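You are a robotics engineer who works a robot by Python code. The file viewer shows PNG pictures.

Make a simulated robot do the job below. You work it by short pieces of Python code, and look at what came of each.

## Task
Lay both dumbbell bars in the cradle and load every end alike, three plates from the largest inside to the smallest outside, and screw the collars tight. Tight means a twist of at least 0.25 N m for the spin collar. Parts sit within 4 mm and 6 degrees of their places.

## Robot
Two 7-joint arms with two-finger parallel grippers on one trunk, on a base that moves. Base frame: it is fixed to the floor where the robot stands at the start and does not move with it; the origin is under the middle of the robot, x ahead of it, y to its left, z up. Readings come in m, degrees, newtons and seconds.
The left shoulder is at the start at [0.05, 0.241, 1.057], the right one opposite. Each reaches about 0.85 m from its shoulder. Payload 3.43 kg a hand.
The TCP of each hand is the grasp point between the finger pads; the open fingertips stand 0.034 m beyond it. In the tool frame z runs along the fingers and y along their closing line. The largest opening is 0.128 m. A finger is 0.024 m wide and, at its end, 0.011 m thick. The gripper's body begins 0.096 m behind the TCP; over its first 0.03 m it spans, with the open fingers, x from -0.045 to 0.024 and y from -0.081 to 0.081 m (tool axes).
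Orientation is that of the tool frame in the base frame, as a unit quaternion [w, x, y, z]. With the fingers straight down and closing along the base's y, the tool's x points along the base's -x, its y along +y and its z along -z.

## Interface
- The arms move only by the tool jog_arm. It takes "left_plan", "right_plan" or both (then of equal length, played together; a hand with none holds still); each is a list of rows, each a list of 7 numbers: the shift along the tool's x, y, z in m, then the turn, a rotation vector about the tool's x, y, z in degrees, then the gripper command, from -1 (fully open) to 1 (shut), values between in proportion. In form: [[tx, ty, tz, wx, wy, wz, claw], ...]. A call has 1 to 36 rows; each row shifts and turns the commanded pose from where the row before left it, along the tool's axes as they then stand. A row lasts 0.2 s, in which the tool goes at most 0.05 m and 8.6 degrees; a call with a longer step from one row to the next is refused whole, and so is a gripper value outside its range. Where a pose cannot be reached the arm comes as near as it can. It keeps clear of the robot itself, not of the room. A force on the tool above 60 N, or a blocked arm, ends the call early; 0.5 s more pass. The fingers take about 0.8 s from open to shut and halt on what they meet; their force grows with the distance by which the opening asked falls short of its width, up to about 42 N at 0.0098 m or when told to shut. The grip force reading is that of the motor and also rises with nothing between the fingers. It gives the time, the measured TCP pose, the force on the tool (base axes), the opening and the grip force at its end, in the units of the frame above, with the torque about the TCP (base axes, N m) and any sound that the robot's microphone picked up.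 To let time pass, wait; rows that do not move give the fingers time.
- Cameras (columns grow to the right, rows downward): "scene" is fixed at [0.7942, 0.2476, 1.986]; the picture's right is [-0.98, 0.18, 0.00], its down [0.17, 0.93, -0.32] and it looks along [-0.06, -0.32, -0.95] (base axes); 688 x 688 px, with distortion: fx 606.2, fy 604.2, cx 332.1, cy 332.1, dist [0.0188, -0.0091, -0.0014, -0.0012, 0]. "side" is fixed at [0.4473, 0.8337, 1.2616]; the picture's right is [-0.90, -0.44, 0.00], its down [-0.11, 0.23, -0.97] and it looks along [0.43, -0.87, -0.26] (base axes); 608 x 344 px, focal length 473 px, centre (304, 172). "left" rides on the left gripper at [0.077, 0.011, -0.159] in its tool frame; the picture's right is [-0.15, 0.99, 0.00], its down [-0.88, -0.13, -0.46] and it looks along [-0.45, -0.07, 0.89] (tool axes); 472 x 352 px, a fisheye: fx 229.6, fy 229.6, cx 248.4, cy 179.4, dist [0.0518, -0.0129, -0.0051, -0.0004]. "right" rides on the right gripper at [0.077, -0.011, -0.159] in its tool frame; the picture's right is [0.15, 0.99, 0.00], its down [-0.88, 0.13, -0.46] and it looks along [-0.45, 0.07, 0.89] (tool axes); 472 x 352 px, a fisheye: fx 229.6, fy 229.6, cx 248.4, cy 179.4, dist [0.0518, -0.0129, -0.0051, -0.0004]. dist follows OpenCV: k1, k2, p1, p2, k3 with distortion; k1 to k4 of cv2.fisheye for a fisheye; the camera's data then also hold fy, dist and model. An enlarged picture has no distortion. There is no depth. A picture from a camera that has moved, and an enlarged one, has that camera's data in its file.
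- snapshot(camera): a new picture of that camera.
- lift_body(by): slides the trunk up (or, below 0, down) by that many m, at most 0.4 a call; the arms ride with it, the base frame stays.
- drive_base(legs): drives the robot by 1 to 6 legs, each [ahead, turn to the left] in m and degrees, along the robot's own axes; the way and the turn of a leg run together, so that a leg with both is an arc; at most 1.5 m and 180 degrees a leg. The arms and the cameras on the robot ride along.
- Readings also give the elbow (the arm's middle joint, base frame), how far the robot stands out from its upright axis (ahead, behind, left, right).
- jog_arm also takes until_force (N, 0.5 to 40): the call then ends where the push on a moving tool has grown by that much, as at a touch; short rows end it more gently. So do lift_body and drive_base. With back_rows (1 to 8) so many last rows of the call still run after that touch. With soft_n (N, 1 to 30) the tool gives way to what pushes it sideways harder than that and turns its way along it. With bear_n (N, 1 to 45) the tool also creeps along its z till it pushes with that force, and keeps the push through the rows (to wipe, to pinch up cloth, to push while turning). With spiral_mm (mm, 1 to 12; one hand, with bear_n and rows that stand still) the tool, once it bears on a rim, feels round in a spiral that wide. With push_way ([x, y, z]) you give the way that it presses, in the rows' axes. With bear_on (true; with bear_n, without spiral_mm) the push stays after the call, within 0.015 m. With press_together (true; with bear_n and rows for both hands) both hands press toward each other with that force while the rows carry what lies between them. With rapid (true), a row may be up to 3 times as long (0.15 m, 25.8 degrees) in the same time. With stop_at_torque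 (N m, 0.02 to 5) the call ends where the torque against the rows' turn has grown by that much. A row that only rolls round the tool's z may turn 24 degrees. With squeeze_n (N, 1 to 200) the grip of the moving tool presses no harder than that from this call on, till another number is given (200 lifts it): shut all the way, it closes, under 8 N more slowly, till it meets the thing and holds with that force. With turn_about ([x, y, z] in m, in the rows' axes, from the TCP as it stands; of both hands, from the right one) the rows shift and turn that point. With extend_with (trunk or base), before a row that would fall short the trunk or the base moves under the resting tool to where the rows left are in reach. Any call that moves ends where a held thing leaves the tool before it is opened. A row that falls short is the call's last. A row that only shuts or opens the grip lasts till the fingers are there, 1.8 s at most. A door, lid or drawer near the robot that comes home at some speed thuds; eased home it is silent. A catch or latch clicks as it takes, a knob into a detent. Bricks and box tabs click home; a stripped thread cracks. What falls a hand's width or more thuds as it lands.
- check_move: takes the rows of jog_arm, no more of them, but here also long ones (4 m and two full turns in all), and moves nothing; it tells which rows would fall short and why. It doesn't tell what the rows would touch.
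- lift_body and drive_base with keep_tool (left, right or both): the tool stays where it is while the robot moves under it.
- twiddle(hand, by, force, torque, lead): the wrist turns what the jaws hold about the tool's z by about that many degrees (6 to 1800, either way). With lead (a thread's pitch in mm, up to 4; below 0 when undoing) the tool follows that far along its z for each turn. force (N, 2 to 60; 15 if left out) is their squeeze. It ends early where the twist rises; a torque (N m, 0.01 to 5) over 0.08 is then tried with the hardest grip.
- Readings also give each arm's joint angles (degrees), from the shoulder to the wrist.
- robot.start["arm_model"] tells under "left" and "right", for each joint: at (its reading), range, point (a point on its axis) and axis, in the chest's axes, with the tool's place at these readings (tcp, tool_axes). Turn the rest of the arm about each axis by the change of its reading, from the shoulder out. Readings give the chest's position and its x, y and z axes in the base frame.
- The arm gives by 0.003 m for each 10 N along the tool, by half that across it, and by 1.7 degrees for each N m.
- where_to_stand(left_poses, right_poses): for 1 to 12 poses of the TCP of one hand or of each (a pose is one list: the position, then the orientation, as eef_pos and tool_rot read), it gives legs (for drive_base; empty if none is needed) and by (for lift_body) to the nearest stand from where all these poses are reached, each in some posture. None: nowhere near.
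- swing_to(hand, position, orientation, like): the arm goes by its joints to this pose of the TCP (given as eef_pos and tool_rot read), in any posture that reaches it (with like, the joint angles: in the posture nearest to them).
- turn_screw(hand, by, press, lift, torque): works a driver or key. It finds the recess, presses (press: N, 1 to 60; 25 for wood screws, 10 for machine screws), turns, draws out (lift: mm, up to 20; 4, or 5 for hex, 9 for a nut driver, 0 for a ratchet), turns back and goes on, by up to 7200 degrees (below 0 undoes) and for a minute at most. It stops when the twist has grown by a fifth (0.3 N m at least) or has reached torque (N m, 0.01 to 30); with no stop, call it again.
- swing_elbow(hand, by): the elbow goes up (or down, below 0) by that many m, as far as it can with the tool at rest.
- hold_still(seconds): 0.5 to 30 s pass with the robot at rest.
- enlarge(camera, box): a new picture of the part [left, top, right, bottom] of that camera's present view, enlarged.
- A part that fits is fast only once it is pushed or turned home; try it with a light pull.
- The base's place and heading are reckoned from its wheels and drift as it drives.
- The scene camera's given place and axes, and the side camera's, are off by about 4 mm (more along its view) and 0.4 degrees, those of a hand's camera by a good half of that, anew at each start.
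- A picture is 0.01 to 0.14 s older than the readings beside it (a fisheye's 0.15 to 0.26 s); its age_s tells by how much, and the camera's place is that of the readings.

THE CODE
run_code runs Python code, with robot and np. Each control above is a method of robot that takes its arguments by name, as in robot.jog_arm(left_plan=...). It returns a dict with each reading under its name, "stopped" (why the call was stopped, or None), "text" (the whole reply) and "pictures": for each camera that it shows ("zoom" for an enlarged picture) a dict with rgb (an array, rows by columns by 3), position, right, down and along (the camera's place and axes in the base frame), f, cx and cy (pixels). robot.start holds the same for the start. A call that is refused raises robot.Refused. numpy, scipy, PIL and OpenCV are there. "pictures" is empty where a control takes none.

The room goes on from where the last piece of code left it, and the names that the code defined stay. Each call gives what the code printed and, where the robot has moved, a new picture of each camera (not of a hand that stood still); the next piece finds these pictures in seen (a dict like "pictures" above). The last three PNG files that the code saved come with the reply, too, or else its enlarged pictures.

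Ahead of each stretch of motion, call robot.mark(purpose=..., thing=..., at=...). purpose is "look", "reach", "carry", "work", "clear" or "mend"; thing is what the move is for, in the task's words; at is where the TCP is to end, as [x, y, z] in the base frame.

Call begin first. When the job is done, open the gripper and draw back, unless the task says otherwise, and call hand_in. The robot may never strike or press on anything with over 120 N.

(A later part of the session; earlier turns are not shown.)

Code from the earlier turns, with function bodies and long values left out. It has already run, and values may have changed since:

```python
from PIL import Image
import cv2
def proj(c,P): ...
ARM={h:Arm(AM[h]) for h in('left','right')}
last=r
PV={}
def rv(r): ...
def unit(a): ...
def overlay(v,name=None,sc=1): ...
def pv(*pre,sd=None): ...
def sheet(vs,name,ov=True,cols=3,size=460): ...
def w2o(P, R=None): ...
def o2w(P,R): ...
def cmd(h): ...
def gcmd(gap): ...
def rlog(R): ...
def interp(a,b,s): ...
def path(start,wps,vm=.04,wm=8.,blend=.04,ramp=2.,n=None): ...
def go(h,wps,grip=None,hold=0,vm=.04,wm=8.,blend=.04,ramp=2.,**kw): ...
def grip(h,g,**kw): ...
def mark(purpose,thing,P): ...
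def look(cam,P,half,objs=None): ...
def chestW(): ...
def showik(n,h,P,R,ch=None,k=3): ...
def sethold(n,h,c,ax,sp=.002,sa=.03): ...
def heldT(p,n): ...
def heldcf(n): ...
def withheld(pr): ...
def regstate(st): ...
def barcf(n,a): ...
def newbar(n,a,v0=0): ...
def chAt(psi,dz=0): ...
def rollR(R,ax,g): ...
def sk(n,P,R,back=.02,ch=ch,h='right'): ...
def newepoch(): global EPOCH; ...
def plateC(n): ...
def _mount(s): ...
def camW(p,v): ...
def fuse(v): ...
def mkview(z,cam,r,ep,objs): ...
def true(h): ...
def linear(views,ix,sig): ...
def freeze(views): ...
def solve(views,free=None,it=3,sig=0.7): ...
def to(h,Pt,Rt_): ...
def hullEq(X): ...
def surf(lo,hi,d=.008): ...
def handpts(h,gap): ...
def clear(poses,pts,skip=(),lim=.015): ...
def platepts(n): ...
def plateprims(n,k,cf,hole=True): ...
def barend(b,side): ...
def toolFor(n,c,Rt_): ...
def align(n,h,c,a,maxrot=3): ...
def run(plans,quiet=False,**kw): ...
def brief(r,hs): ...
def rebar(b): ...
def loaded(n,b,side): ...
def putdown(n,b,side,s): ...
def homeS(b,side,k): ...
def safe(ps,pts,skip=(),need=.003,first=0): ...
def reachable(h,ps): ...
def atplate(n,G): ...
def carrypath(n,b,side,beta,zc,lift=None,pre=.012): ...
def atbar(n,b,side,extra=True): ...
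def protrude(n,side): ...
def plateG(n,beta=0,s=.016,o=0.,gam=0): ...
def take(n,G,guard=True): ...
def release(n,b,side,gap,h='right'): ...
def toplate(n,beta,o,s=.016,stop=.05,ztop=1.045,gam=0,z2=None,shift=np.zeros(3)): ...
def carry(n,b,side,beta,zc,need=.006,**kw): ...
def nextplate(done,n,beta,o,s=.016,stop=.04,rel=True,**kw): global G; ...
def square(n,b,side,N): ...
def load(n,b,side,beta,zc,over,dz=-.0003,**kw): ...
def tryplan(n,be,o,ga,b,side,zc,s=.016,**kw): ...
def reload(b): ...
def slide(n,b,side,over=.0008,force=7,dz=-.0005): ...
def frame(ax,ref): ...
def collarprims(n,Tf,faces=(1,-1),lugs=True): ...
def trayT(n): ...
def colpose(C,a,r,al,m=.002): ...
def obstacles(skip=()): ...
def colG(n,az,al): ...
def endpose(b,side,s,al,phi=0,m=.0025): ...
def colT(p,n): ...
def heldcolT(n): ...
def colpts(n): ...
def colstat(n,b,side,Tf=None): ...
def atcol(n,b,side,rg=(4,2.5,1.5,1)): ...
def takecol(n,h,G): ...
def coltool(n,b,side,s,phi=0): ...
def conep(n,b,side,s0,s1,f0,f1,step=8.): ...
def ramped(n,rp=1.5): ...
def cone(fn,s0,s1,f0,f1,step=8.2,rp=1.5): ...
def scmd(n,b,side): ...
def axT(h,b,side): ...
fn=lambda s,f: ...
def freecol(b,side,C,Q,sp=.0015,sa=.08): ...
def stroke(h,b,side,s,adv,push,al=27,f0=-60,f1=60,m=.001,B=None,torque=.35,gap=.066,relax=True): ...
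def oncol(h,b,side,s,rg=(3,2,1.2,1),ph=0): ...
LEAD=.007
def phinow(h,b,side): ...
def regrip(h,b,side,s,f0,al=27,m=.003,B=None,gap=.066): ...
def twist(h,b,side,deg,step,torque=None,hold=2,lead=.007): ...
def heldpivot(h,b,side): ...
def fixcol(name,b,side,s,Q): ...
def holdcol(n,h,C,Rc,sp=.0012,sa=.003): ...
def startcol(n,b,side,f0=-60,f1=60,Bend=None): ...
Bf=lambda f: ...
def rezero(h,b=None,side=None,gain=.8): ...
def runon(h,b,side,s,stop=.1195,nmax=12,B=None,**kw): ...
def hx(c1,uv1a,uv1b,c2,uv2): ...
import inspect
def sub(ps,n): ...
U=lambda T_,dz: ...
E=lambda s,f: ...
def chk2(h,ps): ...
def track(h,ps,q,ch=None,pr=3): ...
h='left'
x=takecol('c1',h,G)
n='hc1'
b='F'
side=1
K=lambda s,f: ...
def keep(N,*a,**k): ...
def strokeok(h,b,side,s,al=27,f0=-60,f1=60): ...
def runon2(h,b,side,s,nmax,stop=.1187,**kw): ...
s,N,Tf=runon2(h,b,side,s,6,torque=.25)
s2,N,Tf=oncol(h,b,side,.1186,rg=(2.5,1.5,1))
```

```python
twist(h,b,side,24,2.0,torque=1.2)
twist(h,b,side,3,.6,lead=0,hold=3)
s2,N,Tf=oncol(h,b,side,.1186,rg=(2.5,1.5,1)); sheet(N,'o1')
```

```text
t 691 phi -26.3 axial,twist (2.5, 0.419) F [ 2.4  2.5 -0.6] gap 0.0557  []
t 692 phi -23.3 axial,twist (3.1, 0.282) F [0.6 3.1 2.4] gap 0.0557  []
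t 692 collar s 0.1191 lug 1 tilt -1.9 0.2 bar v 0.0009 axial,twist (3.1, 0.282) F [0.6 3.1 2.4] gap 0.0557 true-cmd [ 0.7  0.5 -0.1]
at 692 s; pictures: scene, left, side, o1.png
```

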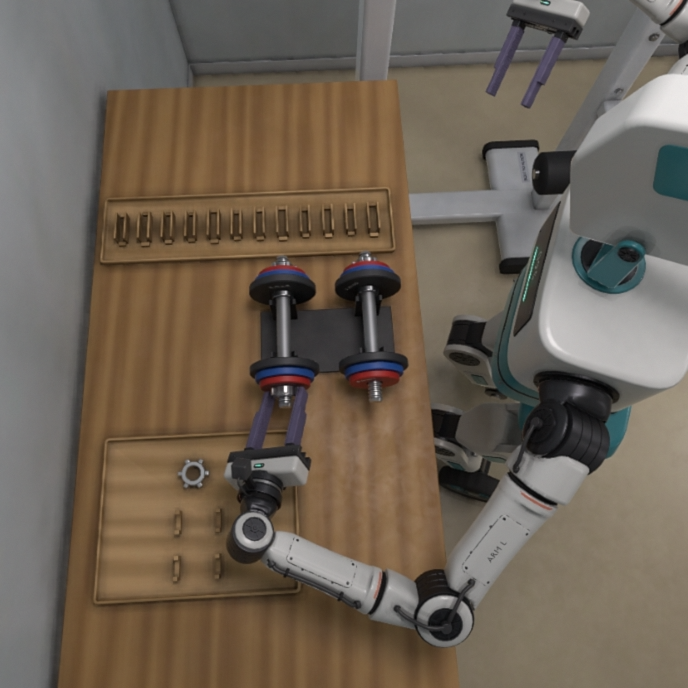

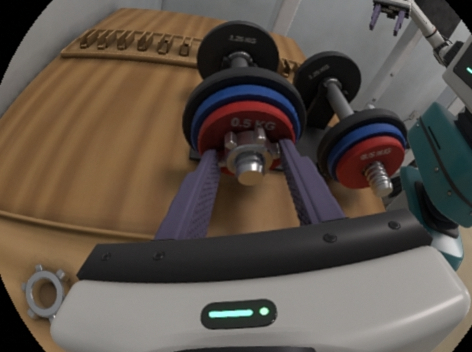

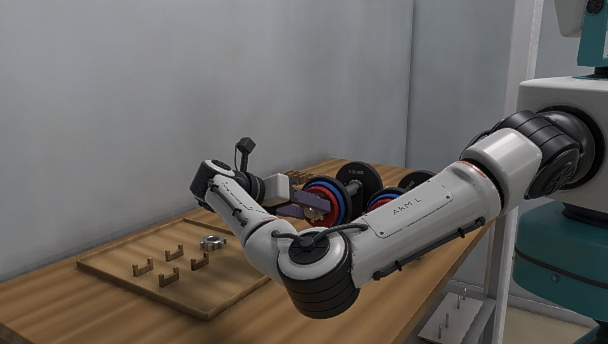

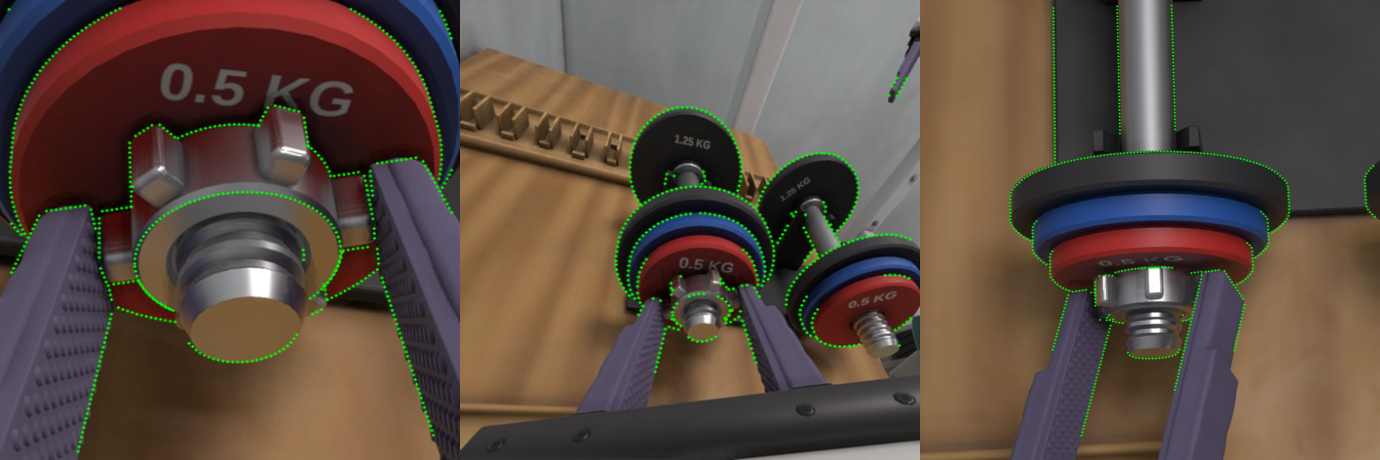

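```python
fixcol('cFL',b,side,.1188,Tf(PV)[1])
print(barend('N',1), PV['c2_ph'], PV['c_h'])
for f in(-90,0,90):
    E_=endpose('N',1,.147,0,f); print(f,E_[0].round(4)); showik('N',h,*E_,k=6)
ph2=np.degrees(PV['c2_ph'])
for az in(ph2-30-60,ph2-30,ph2+30,ph2+90):
    G2=colG('c2',az,0); print(az,G2[0].round(4),G2[1][:,0].round(2)); showik('c2',h,*G2)
hp3=handpts(h,.066)
print(clear([endpose('N',1,s_,0,f) for s_ in(.147,.119) for f in np.linspace(-90,90,19)],hp3,lim=.03))
```

```text
(array([ 0.6684, -0.021 ,  0.9347]), array([-0.0015,  1.    , -0.0005])) -0.021060169038005602 0.017323890991210567
-90 [0.6681 0.1538 0.9346]
N left dist 0.351
     m 26 [ 28. 101. -78. 118.  21.  61. -58.] [0.52 0.52 1.16]
     m 26 [-33.  34.  34. 118. -48.  77.   9.] [0.37 0.44 0.9 ]
     m 7 [-53.  56.  31. 118. 157. -61. 165.] [0.41 0.52 1.01]
     m 3 [ 112.   27.  144.  118.   70.  111. -104.] [0.72 0.27 1.21]
     m 3 [ 112.   27.  144.  118. -111. -111.   76.] [0.72 0.28 1.21]
0 [0.6681 0.1538 0.9346]
N left dist 0.351
     m 26 [  53.  101.  -99.  118.   16.   59. -143.] [0.5  0.53 1.14]
     m 26 [-30.  30.  35. 118. 129. -81. 102.] [0.37 0.43 0.89]
     m 26 [-33.  33.  34. 118. -48.  78. -81.] [0.37 0.44 0.9 ]
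     m 25 [ -30.  113.  -35.  118. -139.  -71.   13.] [0.59 0.47 1.21]
     m 8 [ 161.   71.  139.  118.   36.   67. -162.] [0.57 0.49 1.2 ]
     m 3 [111.  27. 144. 118.  70. 111. 166.] [0.72 0.27 1.21]
90 [0.6681 0.1538 0.9346]
N left dist 0.351
     m 26 [ 18. 102. -70. 118.  24.  61. 120.] [0.53 0.52 1.17]
     m 26 [-29.  29.  35. 118. 128. -82.  13.] [0.37 0.42 0.88]
     m 24 [ -29.  113.  -35.  118. -140.  -71.  -77.] [0.59 0.47 1.21]
     m 15 [ -17.   15.   42.  118.  -62.   97. -157.] [0.39 0.34 0.84]
     m 10 [-56.  59.  31. 118. -19.  60. 161.] [0.41 0.52 1.03]
     m 7 [ 160.   71.  140.  118. -144.  -68.  -73.] [0.57 0.49 1.2 ]
-91.2066588017098 [0.9989 0.225  0.8914] [0.02 1.   0.  ]
c2 left dist 0.578
     m 29 [  96.   43. -105.   45.  -79.   86.  112.] [0.72 0.32 1.15]
     m 28 [  95.   43. -101.   45.   98.  -87.  -68.] [0.72 0.32 1.14]
     m 23 [ 99.   0. 112.  46.  68.  81.  68.] [0.71 0.14 1.17]
-31.20665880170981 [0.9989 0.225  0.8914] [-0.86  0.52  0.  ]
c2 left dist 0.578
     m 28 [  95.   43. -101.   45.   98.  -87.   -8.] [0.72 0.32 1.14]
     m 23 [ 99.   0. 111.  46.  69.  82. 128.] [0.71 0.13 1.16]
     m 23 [  97.   -0.  107.   46. -107.  -83.  -53.] [0.71 0.13 1.16]
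28.79334119829019 [0.9989 0.225  0.8914] [-0.88 -0.48  0.  ]
c2 left dist 0.578
     m 29 [  96.   43. -103.   45.  -80.   86. -128.] [0.72 0.32 1.14]
     m 28 [  95.   43. -101.   46.   98.  -87.   52.] [0.72 0.32 1.14]
     m 23 [  97.   -0.  106.   46. -106.  -84.    7.] [0.71 0.13 1.16]
88.7933411982902 [0.9989 0.225  0.8914] [-0.02 -1.    0.  ]
c2 left dist 0.578
     m 29 [  96.   43. -105.   46.  -79.   86.  -68.] [0.72 0.32 1.15]
     m 27 [ 94.  43. -98.  46.  96. -88. 112.] [0.72 0.33 1.14]
     m 23 [  99.    0.  112.   46.   68.   81. -112.] [0.71 0.14 1.17]
{'table': (0.0148, 2), 'N': (0.0206, 37), 'K1': (0.0276, 37), 'B3': (0.0145, 37), 'R2': (0.0024, 34)}
at 692 s; pictures: none, as the robot has not moved
```

```python
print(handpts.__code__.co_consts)
P_,R_=true(h); Cb=P_-R_[:,2]*.13
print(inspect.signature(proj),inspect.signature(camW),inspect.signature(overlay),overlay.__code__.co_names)
N=[look('scene',Cb,.13),look('side',Cb,.13)]
print({k:N[0][k] for k in('position','right','f','cx','cy')})
def drawpts(v,W,col=(0,255,0),im=None):
    im=v['rgb'].copy() if im is None else im
    Wb=np.array([w2o(p,np.eye(3))[0] for p in W]); 
    d=Wb-np.array(v['position']); z=d@np.array(v['along']); x=d@np.array(v['right'])/z*v['f']+v['cx']; y=d@np.array(v['down'])/z*v['f']+v['cy']
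    for a_,b_ in zip(x,y): cv2.circle(im,(int(round(a_)),int(round(b_))),1,col,-1)
    return im
def boxedges(x0,x1,y0,y1,z0,z1,n=25):
    o=[];t=np.linspace(0,1,n)
    for a_ in(x0,x1):
        for b_ in(y0,y1): o+= [[a_,b_,z0+(z1-z0)*k] for k in t]
        for c_ in(z0,z1): o+= [[a_,y0+(y1-y0)*k,c_] for k in t]
    for b_ in(y0,y1):
        for c_ in(z0,z1): o+= [[x0+(x1-x0)*k,b_,c_] for k in t]
    return np.array(o)
ims=[]
for v in N:
    im=drawpts(v,P_+hp3[::2]@R_.T); im=drawpts(v,P_+boxedges(-.045,.024,-.081,.081,-.126,-.096)@R_.T,(255,0,0),im); ims.append(im)
for i,im in enumerate(ims): Image.fromarray(np.hstack([N[i]['rgb'],im])).save('b%d.png'%i)
```

```text
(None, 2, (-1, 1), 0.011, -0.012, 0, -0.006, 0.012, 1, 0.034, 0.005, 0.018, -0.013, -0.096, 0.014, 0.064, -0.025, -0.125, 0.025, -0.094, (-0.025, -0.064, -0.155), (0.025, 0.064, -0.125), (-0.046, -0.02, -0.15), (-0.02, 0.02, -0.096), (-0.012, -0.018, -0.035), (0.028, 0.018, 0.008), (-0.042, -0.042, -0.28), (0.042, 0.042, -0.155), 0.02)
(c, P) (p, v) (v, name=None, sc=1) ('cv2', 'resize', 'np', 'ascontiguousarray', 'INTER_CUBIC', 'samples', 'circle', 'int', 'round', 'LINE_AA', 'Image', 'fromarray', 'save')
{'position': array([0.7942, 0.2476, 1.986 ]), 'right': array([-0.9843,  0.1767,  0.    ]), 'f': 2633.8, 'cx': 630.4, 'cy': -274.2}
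at 692 s; pictures: b0.png, b1.png
```

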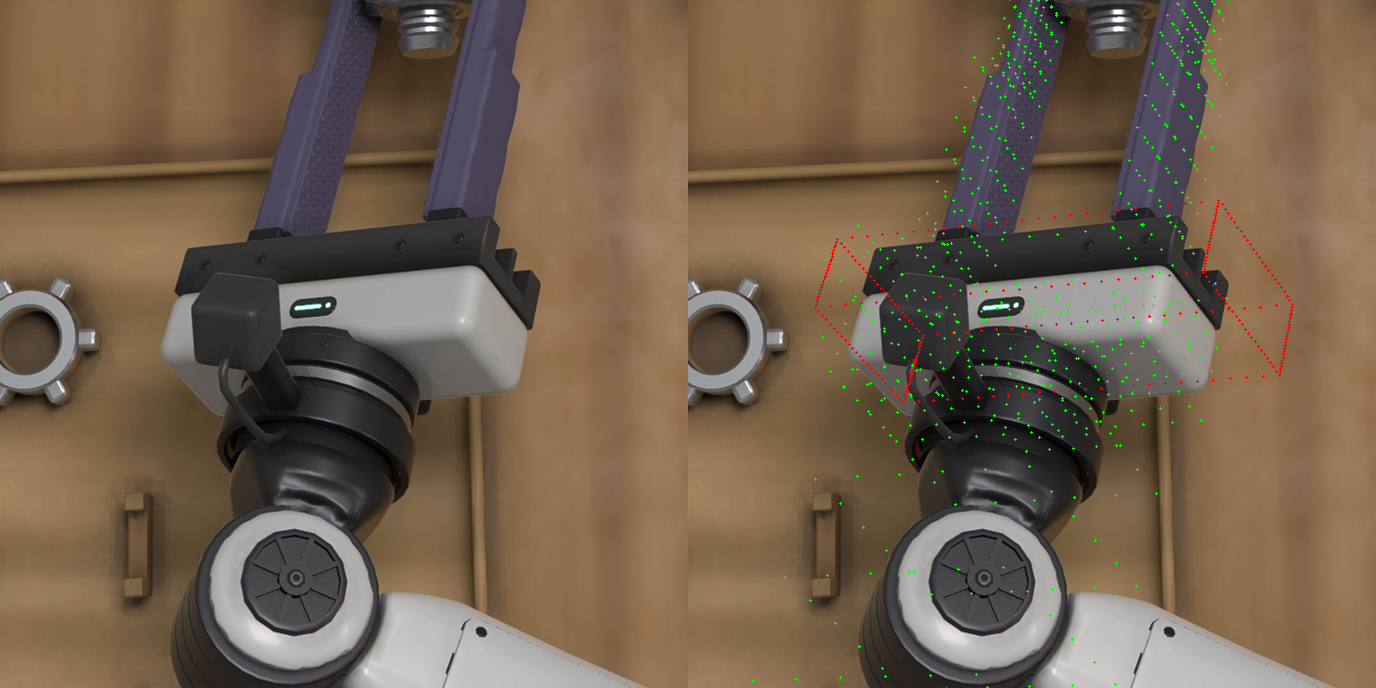

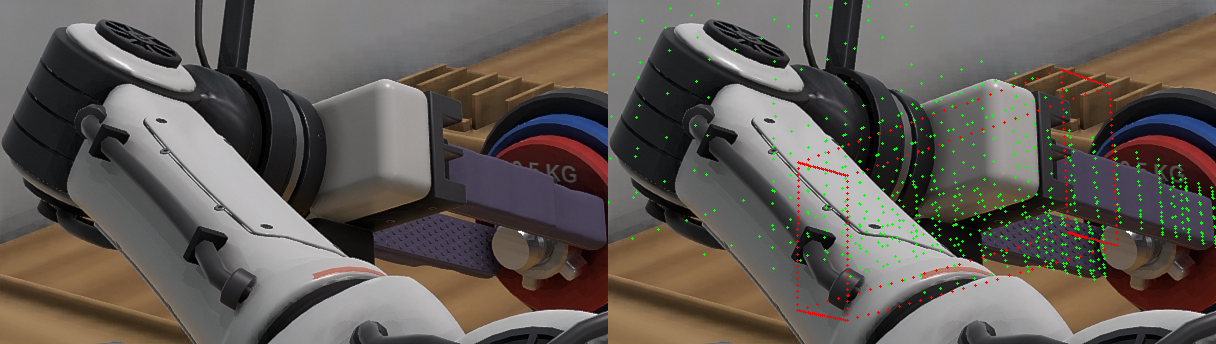

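```python
ch=chestW(); p_,Q_,pts_,ax_=ARM[h].fk(np.radians(last['left_joint angles']))
Wc=ch[0]+ch[1]@pts_[5]; a6=ch[1]@ax_[5]; a5=ch[1]@ax_[4]; print(Wc,P_-R_[:,2]*.236,a6,a5,(ch[0]+ch[1]@p_-P_))
Wc=P_-R_[:,2]*.236
N=[look('side',Wc,.14),look('scene',Wc,.12)]
ims=[]
for v in N:
    im=drawpts(v,np.array([Wc+a6*k for k in np.arange(-.1,.101,.01)]),(255,255,0))
    for k in(-.05,.05,0):
        e1=unit(np.cross(a6,R_[:,2])); e2=np.cross(a6,e1)
        im=drawpts(v,np.array([Wc+a6*k+.037*(e1*np.cos(t)+e2*np.sin(t)) for t in np.linspace(0,6.28,60)]),(0,255,0),im)
    ims.append(im)
Image.fromarray(cv2.resize(ims[0],None,fx=2,fy=2,interpolation=cv2.INTER_CUBIC)).save('b0.png'); Image.fromarray(ims[1]).save('b1.png')
```

```text
[0.8759 0.3409 1.0416] [0.8764 0.341  1.0427] [-0.3181 -0.3413  0.8845] [-0.8926  0.4224 -0.1581] [ 0.     -0.0002 -0.001 ]
at 692 s; pictures: b0.png, b1.png
```

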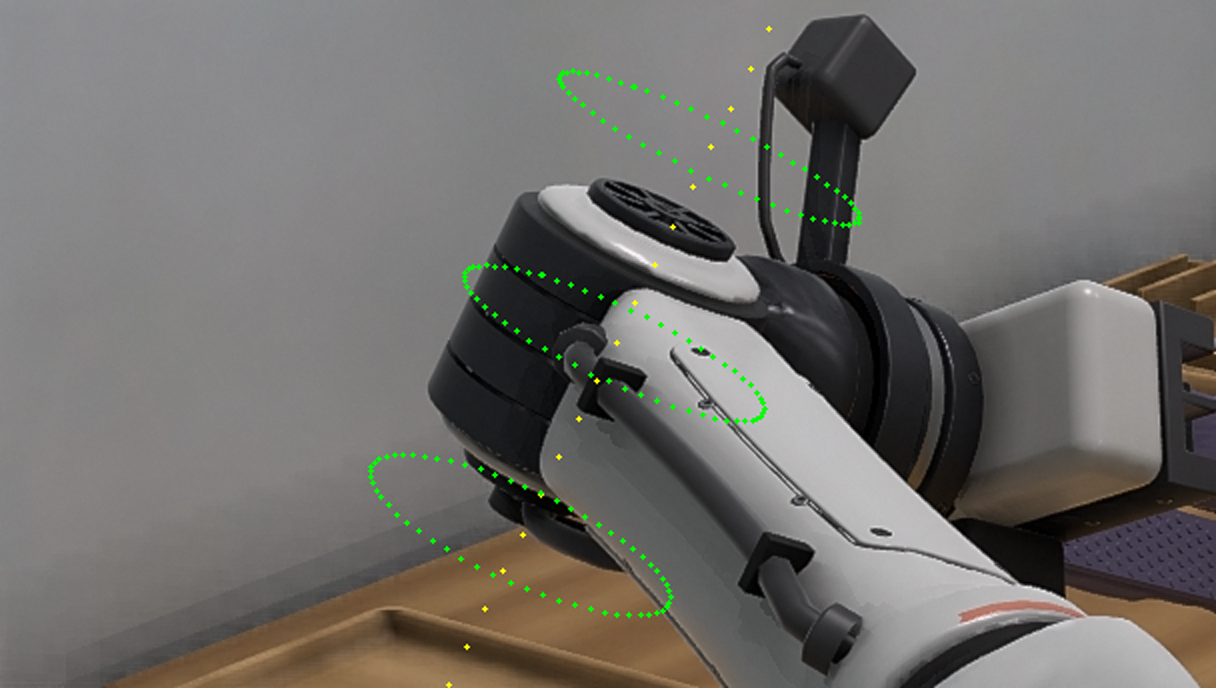

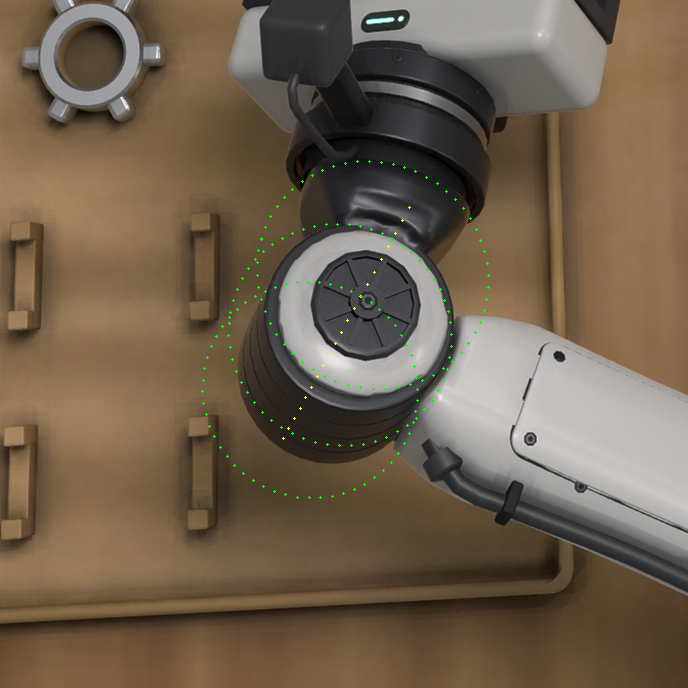

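```python
G2=colG('c2',ph2+90,0); c0=cmd(h)
back=(c0[0]-c0[1][:,2]*.045,c0[1])
mid=interp(back,U(G2,.10),.55); mid=(np.array([.93,.215,1.0]),mid[1])
w1=[back,mid,U(G2,.085),U(G2,.04)]
a1=path(c0,w1); print(len(a1),safe(a1,handpts(h,.066),skip=('cFL',),need=.002))
E2=lambda s,f:endpose('N',1,s,0,f)
F0,F1=-80,100
w2=[U(G2,.09),(np.array([.80,.225,1.02]),endpose('N',1,.2,30,-35)[1]),U(E2(.185,-70),.025),E2(.160,F0)]
a2=path(G2,w2); print(len(a2),safe(a2,handpts(h,.056),first=2,skip=('c2',)))
q=track(h,a1+[G2],last['left_joint angles'],pr=6); q2=track(h,a2,q,pr=4)
a3=[E2(.147,f) for f in np.linspace(F0,F1,5)[1:]]+[E2(.12,f) for f in np.linspace(F1,F0,5)[1:]]
q3=track(h,a3,q2,pr=4)
print(chk2(h,sub(a1,9)+[G2]+sub(a2,17)+a3)['text'])
```

```text
rows 12 near {'R4': (0.0115, 0)}
12 True
rows 20 near {}
20 True
0 [ 26.  63. -15.  85. 128. -84. 131.] err 0.0000 elbow [0.6  0.45 1.  ] wrist [0.88 0.35 1.05]
6 [  95.   56.  -80.   55.  110. -100.  119.] err 0.0000 elbow [0.69 0.39 1.14] wrist [0.97 0.31 1.21]
12 [  98.   43. -108.   46.  103.  -85.  112.] err 0.0000 elbow [0.72 0.32 1.15] wrist [1.   0.23 1.13]
0 [  98.   43. -108.   45.  103.  -86.  112.] err 0.0000 elbow [0.72 0.32 1.15] wrist [1.   0.23 1.14]
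4 [ 110.   50. -111.   50.  119.  -96.  115.] err 0.0000 elbow [0.69 0.37 1.19] wrist [0.98 0.28 1.22]
8 [103.  71. -99.  67. 138. -97. 125.] err 0.0000 elbow [0.63 0.45 1.15] wrist [0.93 0.38 1.17]
12 [ 82.  92. -90.  89. 162. -84. 129.] err 0.0000 elbow [0.54 0.51 1.12] wrist [0.83 0.43 1.08]
16 [ 129.  123. -139.  112.  155.  -72.  151.] err 0.0000 elbow [0.41 0.52 1.01] wrist [0.7  0.43 0.98]
19 [ 129.  127. -147.  116.  154.  -65.  158.] err 0.0030 elbow [0.4  0.51 1.  ] wrist [0.67 0.4  0.94]
0 [ 141.  139. -147.  118.  140.  -71.  127.] err 0.0102 elbow [0.38 0.47 0.94] wrist [0.67 0.39 0.94]
4 [ 141.  136. -147.  121.  140.  -64.   36.] err 0.0441 elbow [0.39 0.48 0.95] wrist [0.67 0.38 0.96]
7 [ 124.  116. -147.  120.  164.  -53.  148.] err 0.0405 elbow [0.44 0.53 1.04] wrist [0.68 0.37 0.96]
left hand would fall short: row 28, 29, 30, 31, 32, 33, 34, 35 (row 28: joint 3, 5 at its end (1 is at the shoulder); short by 0.006 m and 16.0 degrees; another posture of the arm reaches the last pose; with extend_with the robot looks for a place from which the rows are in reach)
at 692 s; pictures: scene, side
```

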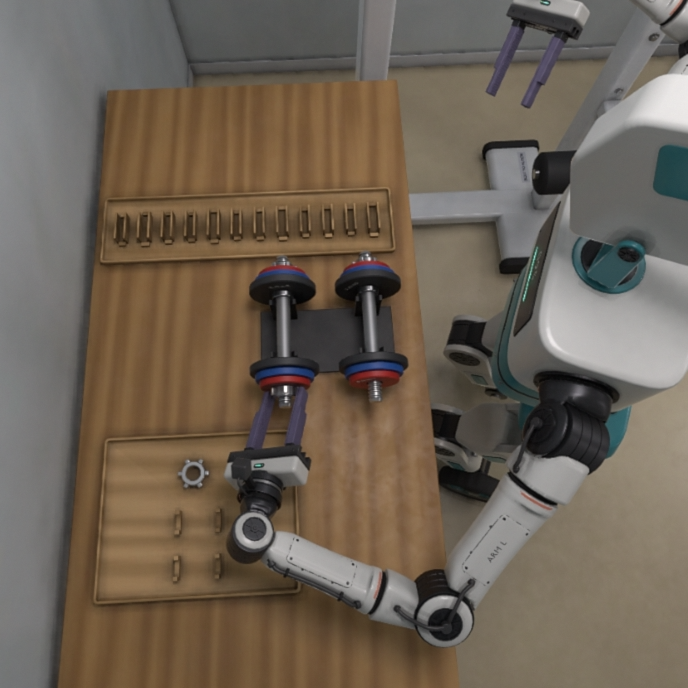

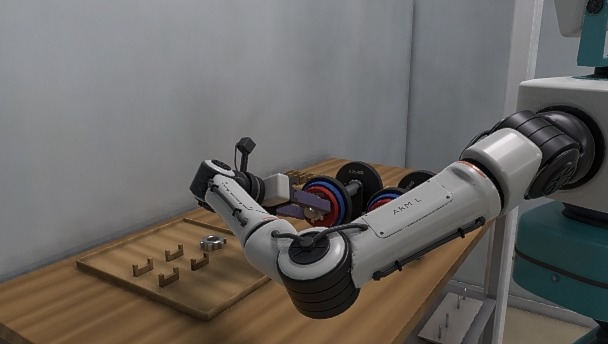

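```python
def tryw(w2,name,pr=4,tr=True):
    a2=path(G2,w2); print(name,len(a2),safe(a2,handpts(h,.056),first=2,skip=('c2',)))
    if tr: q2=track(h,a2,q,pr=pr)
    print(chk2(h,sub(a1,8)+[G2]+sub(a2,19)+a3)['text'][:200]); return a2
EN=lambda al,f:endpose('N',1,.2,al,f)[1]
wA=[U(G2,.09),(np.array([.90,.225,1.0]),EN(15,-50)),(np.array([.76,.20,.975]),EN(0,F0)),E2(.160,F0)]
wB=[U(G2,.09),(np.array([.92,.20,1.0]),EN(25,-50)),(np.array([.80,.19,.97]),EN(5,-70)),E2(.175,F0),E2(.160,F0)]
tryw(wA,'A'); tryw(wB,'B');
```

```text
rows 22 near {}
A 22 True
0 [  98.   43. -108.   45.  103.  -86.  112.] err 0.0000 elbow [0.72 0.32 1.15] wrist [1.   0.23 1.14]
4 [ 105.   41. -110.   30.  121. -100.  107.] err 0.0000 elbow [0.71 0.32 1.18] wrist [1.01 0.29 1.21]
8 [  95.   47.  -92.   22.  134. -110.  115.] err 0.0000 elbow [0.71 0.34 1.14] wrist [1.01 0.38 1.16]
12 [  64.   61.  -50.   44.  141. -105.  137.] err 0.0000 elbow [0.66 0.42 1.06] wrist [0.96 0.44 1.07]
16 [ -8.  64.  14.  86. 151. -82. 163.] err 0.0000 elbow [0.52 0.49 0.99] wrist [0.82 0.44 0.99]
20 [-46.  50.  33. 115. 150. -68. 163.] err 0.0000 elbow [0.39 0.5  0.98] wrist [0.68 0.41 0.94]
21 [-47.  49.  32. 116. 149. -68. 163.] err 0.0000 elbow [0.39 0.5  0.98] wrist [0.67 0.4  0.93]
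every row is in reach
rows 21 near {}
B 21 True
0 [  99.   43. -108.   45.  103.  -86.  112.] err 0.0000 elbow [0.72 0.32 1.15] wrist [1.   0.23 1.14]
4 [ 103.   36. -110.   20.  122. -104.  104.] err 0.0000 elbow [0.72 0.29 1.17] wrist [1.02 0.28 1.21]
8 [  94.   35.  -91.    2.  131. -115.  109.] err 0.0158 elbow [0.72 0.31 1.14] wrist [1.02 0.36 1.16]
12 [  65.   56.  -51.   40.  141. -108.  141.] err 0.0000 elbow [0.67 0.4  1.06] wrist [0.97 0.42 1.06]
16 [-19.  61.  18.  95. 151. -77. 162.] err 0.0000 elbow [0.49 0.49 0.98] wrist [0.79 0.42 0.97]
20 [-47.  49.  32. 116. 149. -68. 163.] err 0.0000 elbow [0.39 0.5  0.98] wrist [0.67 0.4  0.93]
left hand would fall short: row 15, 16, 17, 18, 19 (row 15: joint 4 at its end (1 is at the shoulder); short by 0.007 m and 8.0 degrees; another posture of the arm reaches the last pose; with extend_w
at 692 s; pictures: scene, side
```

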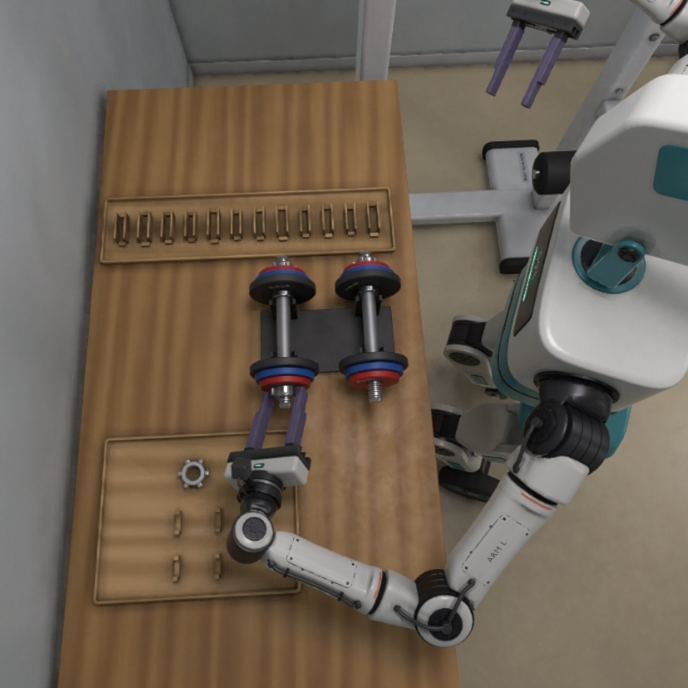

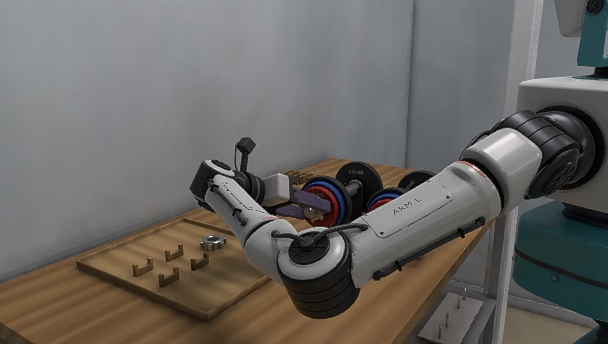

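```python
mark('clear','spin collar',back[0])
rezero(h); r=grip(h,gcmd(.066))
c0=cmd(h); back=(c0[0]-c0[1][:,2]*.045,c0[1]); w1=[back,mid,U(G2,.085),U(G2,.04)]
ps=path(c0,w1)
if last[h+'_finger_gap']>.063 and safe(ps,handpts(h,.066),skip=('cFL',),need=.002) and reachable(h,ps):
    mark('reach','spin collar',G2[0])
    r=go(h,w1,hold=2); NOSIDE=False
    C=trayT('c2')(PV)[0]
    N=[look(h,C,.04),look(h,C,.12),look('scene',C+[-.01,0,.02],.1),look('side',C,.09)]
    keep(N); sheet(N,'o1',cols=2,size=550); pv('c2'); print(true(h)[0]-cmd(h)[0], last['left_joint angles'])
```

```text
l t=693.1 P [0.832  0.128  0.9448] err [ 0.7 -1.6 -0.3] F [0.3 0.6 0. ] T [-0.01 -0.   -0.01] gap 0.066 J 27 63 -18 86 128 -81 130
rows 12 near {'R4': (0.0109, 0)}
l t=696.1 P [0.9985 0.2244 0.9325] err [-0.5 -0.6  1.1] F [-0.5 -0.5  0.7] T [ 0.01 -0.02  0.02] gap 0.066 J 82 41 -59 46 67 -104 110
0 left 344 med 0.20 mm | 1 left 113 med 0.28 mm | 3 side 119 med 0.16 mm | 
c2_u 0.9989; c2_v 0.2251; c2_ph -0.0196
[-0.0012  0.0002  0.0011] [82.4, 40.9, -58.7, 45.5, 66.7, -104.2, 110.3]
at 696 s; pictures: scene, left, side, o1.png
```

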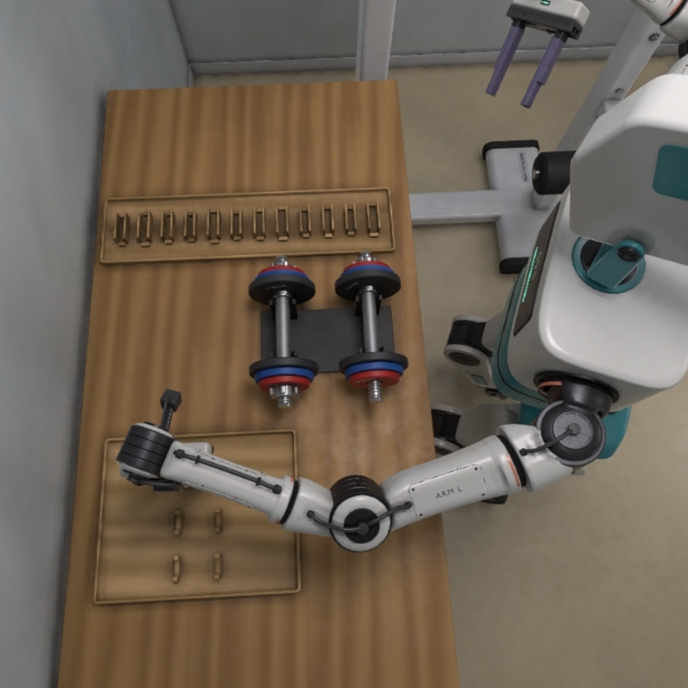

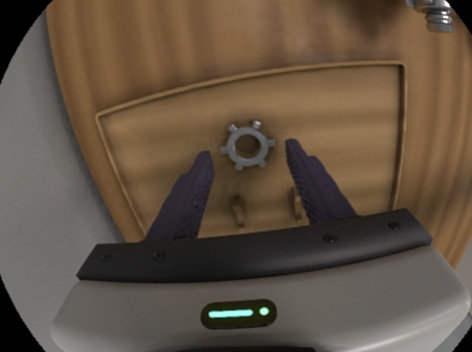

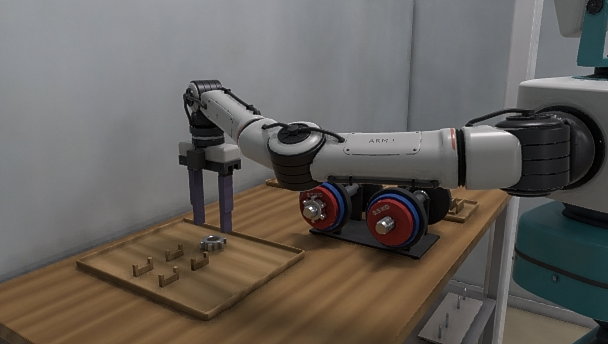

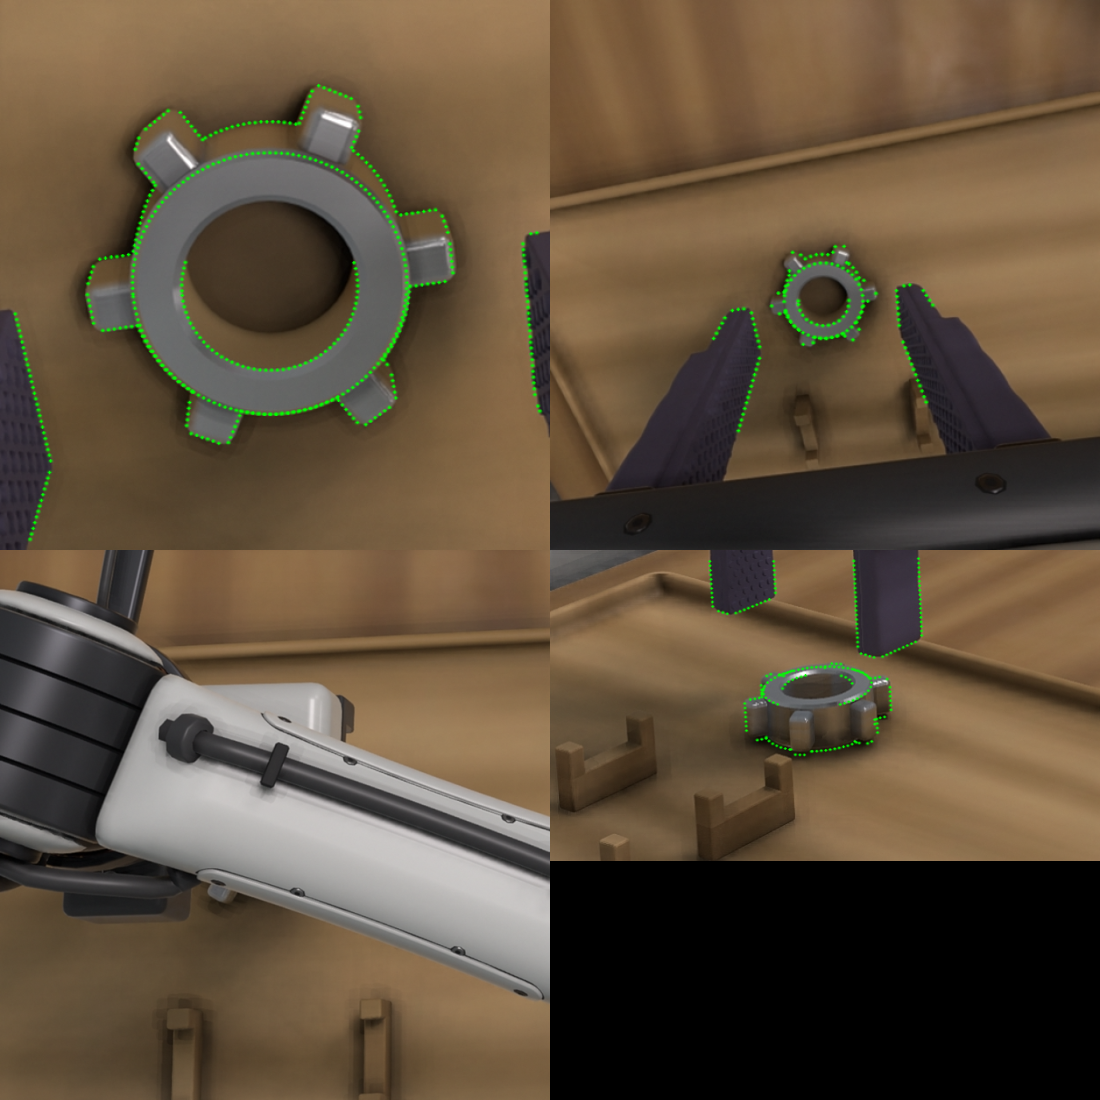

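```python
G2=colG('c2',np.degrees(PV['c2_ph'])+90,0)
dR=true(h)[1]@cmd(h)[1].T; print(np.degrees(rlog(dR)).round(2))
mark('reach','spin collar',G2[0])
x=takecol('c2',h,(G2[0],dR.T@G2[1])); n='hc2'; print(x, colT(n)(PV) if callable(colT(n)) else colT(n))
```

```text
[ 0.16 -0.04  0.05]
l t=699.3 P [1.0003 0.2242 0.8931] err [ 0.2 -0.7  2.7] F [ 0.   0.6 -1. ] T [-0.01 -0.02 -0.04] gap 0.0555 J 78 41 -58 46 66 -100 110
Traceback (most recent call last):
  File "code129", line 4, in <module>
    x=takecol('c2',h,(G2[0],dR.T@G2[1])); n='hc2'; print(x, colT(n)(PV) if callable(colT(n)) else colT(n))
                                                                                    ~~~~^^^
TypeError: colT() missing 1 required positional argument: 'n'
at 699 s; pictures: scene, left, side
```

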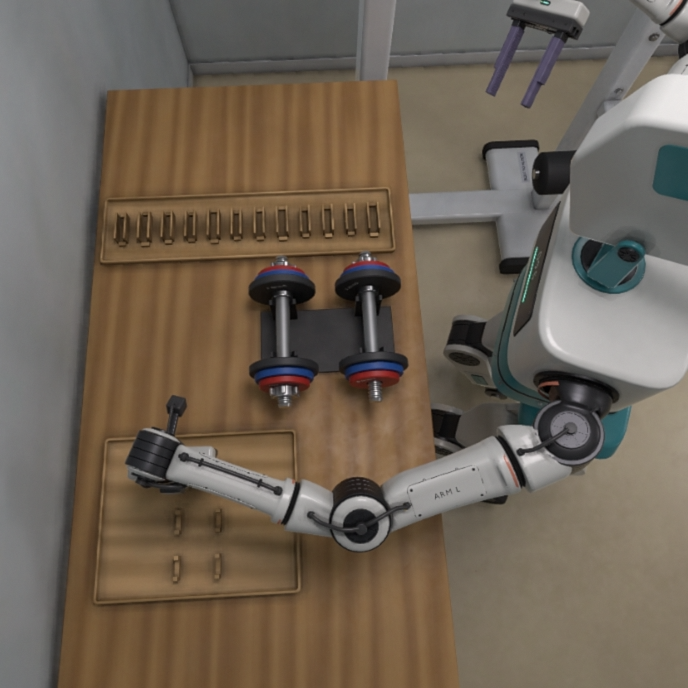

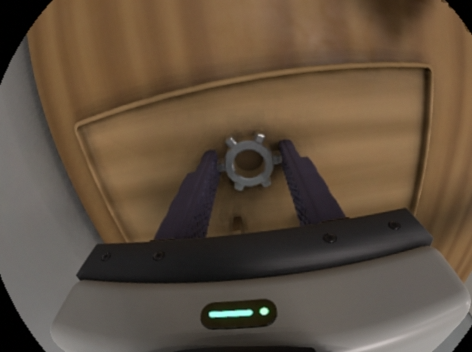

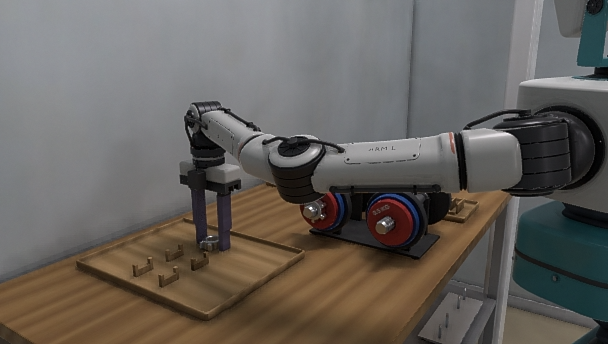

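```python
n='hc2'; b='N'; side=1
print(x, colT(PV,n))
Tf_=heldcolT(n); objs=withheld(collarprims(n,Tf_)) if False else None
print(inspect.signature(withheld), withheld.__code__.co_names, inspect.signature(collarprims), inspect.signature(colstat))
print(Tf_(PV)[0], trayT('c2')(PV)[0])
K=lambda s,f:coltool(n,b,side,s,f)
print(K(.16,F0), E2(.16,F0))
c0=cmd(h)
wA=[U(c0,.09),(np.array([.89,.225,1.0]),EN(15,-50)),(np.array([.76,.20,.975]),EN(0,F0)),K(.160,F0)]
a2=path(c0,wA); pts=np.r_[handpts(h,.056),colpts(n)]
print(safe(a2,pts,first=2)); track(h,a2,last['left_joint angles'],pr=4)
print(chk2(h,a2+a3)['text'])
```

```text
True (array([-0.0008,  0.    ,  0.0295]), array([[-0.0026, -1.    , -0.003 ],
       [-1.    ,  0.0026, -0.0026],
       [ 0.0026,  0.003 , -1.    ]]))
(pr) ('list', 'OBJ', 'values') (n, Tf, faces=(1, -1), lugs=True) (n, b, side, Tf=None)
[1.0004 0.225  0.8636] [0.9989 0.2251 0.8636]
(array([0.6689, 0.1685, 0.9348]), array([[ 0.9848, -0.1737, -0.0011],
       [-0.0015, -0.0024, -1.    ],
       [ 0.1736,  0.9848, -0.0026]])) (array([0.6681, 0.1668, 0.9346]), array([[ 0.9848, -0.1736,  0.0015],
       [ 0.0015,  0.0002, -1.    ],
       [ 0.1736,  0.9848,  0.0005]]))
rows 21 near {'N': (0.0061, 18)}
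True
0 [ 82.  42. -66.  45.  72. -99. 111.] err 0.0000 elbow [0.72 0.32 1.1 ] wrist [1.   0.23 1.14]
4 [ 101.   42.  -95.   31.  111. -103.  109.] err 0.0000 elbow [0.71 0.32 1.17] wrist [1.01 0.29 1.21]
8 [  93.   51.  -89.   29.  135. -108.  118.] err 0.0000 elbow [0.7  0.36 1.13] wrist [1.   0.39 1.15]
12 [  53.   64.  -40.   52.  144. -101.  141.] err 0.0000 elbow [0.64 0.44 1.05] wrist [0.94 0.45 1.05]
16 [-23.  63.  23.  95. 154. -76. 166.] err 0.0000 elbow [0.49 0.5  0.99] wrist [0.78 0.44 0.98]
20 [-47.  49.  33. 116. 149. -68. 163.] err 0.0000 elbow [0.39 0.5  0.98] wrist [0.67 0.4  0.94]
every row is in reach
at 699 s; pictures: scene, side
```

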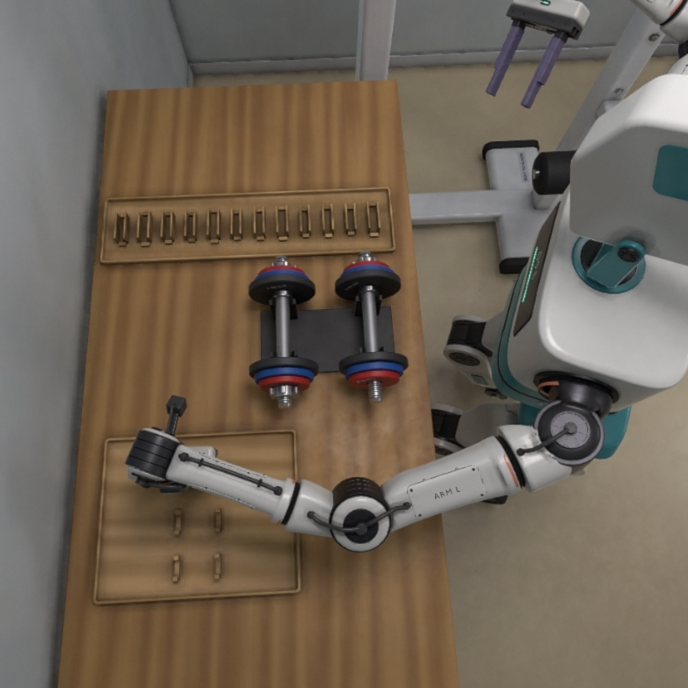

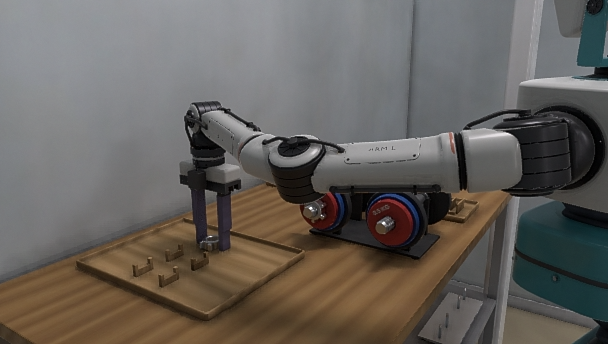

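```python
wA=[U(c0,.09),(np.array([.89,.225,1.0]),EN(15,-50)),(np.array([.76,.21,.97]),EN(0,F0)),K(.182,F0),K(.161,F0)]
a2=path(c0,wA)
if safe(a2,pts,first=2) and 'every row' in chk2(h,a2+a3)['text']:
    mark('carry','spin collar',K(.147,F0)[0])
    r=go(h,wA,hold=2); print(o2w(r['left_elbow'],np.eye(3))[0])
    reload(b); NOSIDE=True; N=atcol(n,b,side); sheet(N,'o1',cols=2,size=600)
```

```text
rows 22 near {'N': (0.0071, 19)}
l t=704.4 P [0.6692 0.169  0.9338] err [ 0.3 -0.5 -1. ] F [-0.5  0.3 -1.2] T [ 0.05 -0.    0.01] gap 0.0555 J -49 51 32 115 151 -67 161
[0.3903 0.5033 0.9862]
collar s 0.1634 off [ 0.7 -0.  -1.9] tilt [ 0.   0.  -0.3] bar v -0.0011
hold [-0.6 -0.1 27.1] true-cmd [ 0.3  0.  -1.9]
at 704 s; pictures: scene, left, side, o1.png
```

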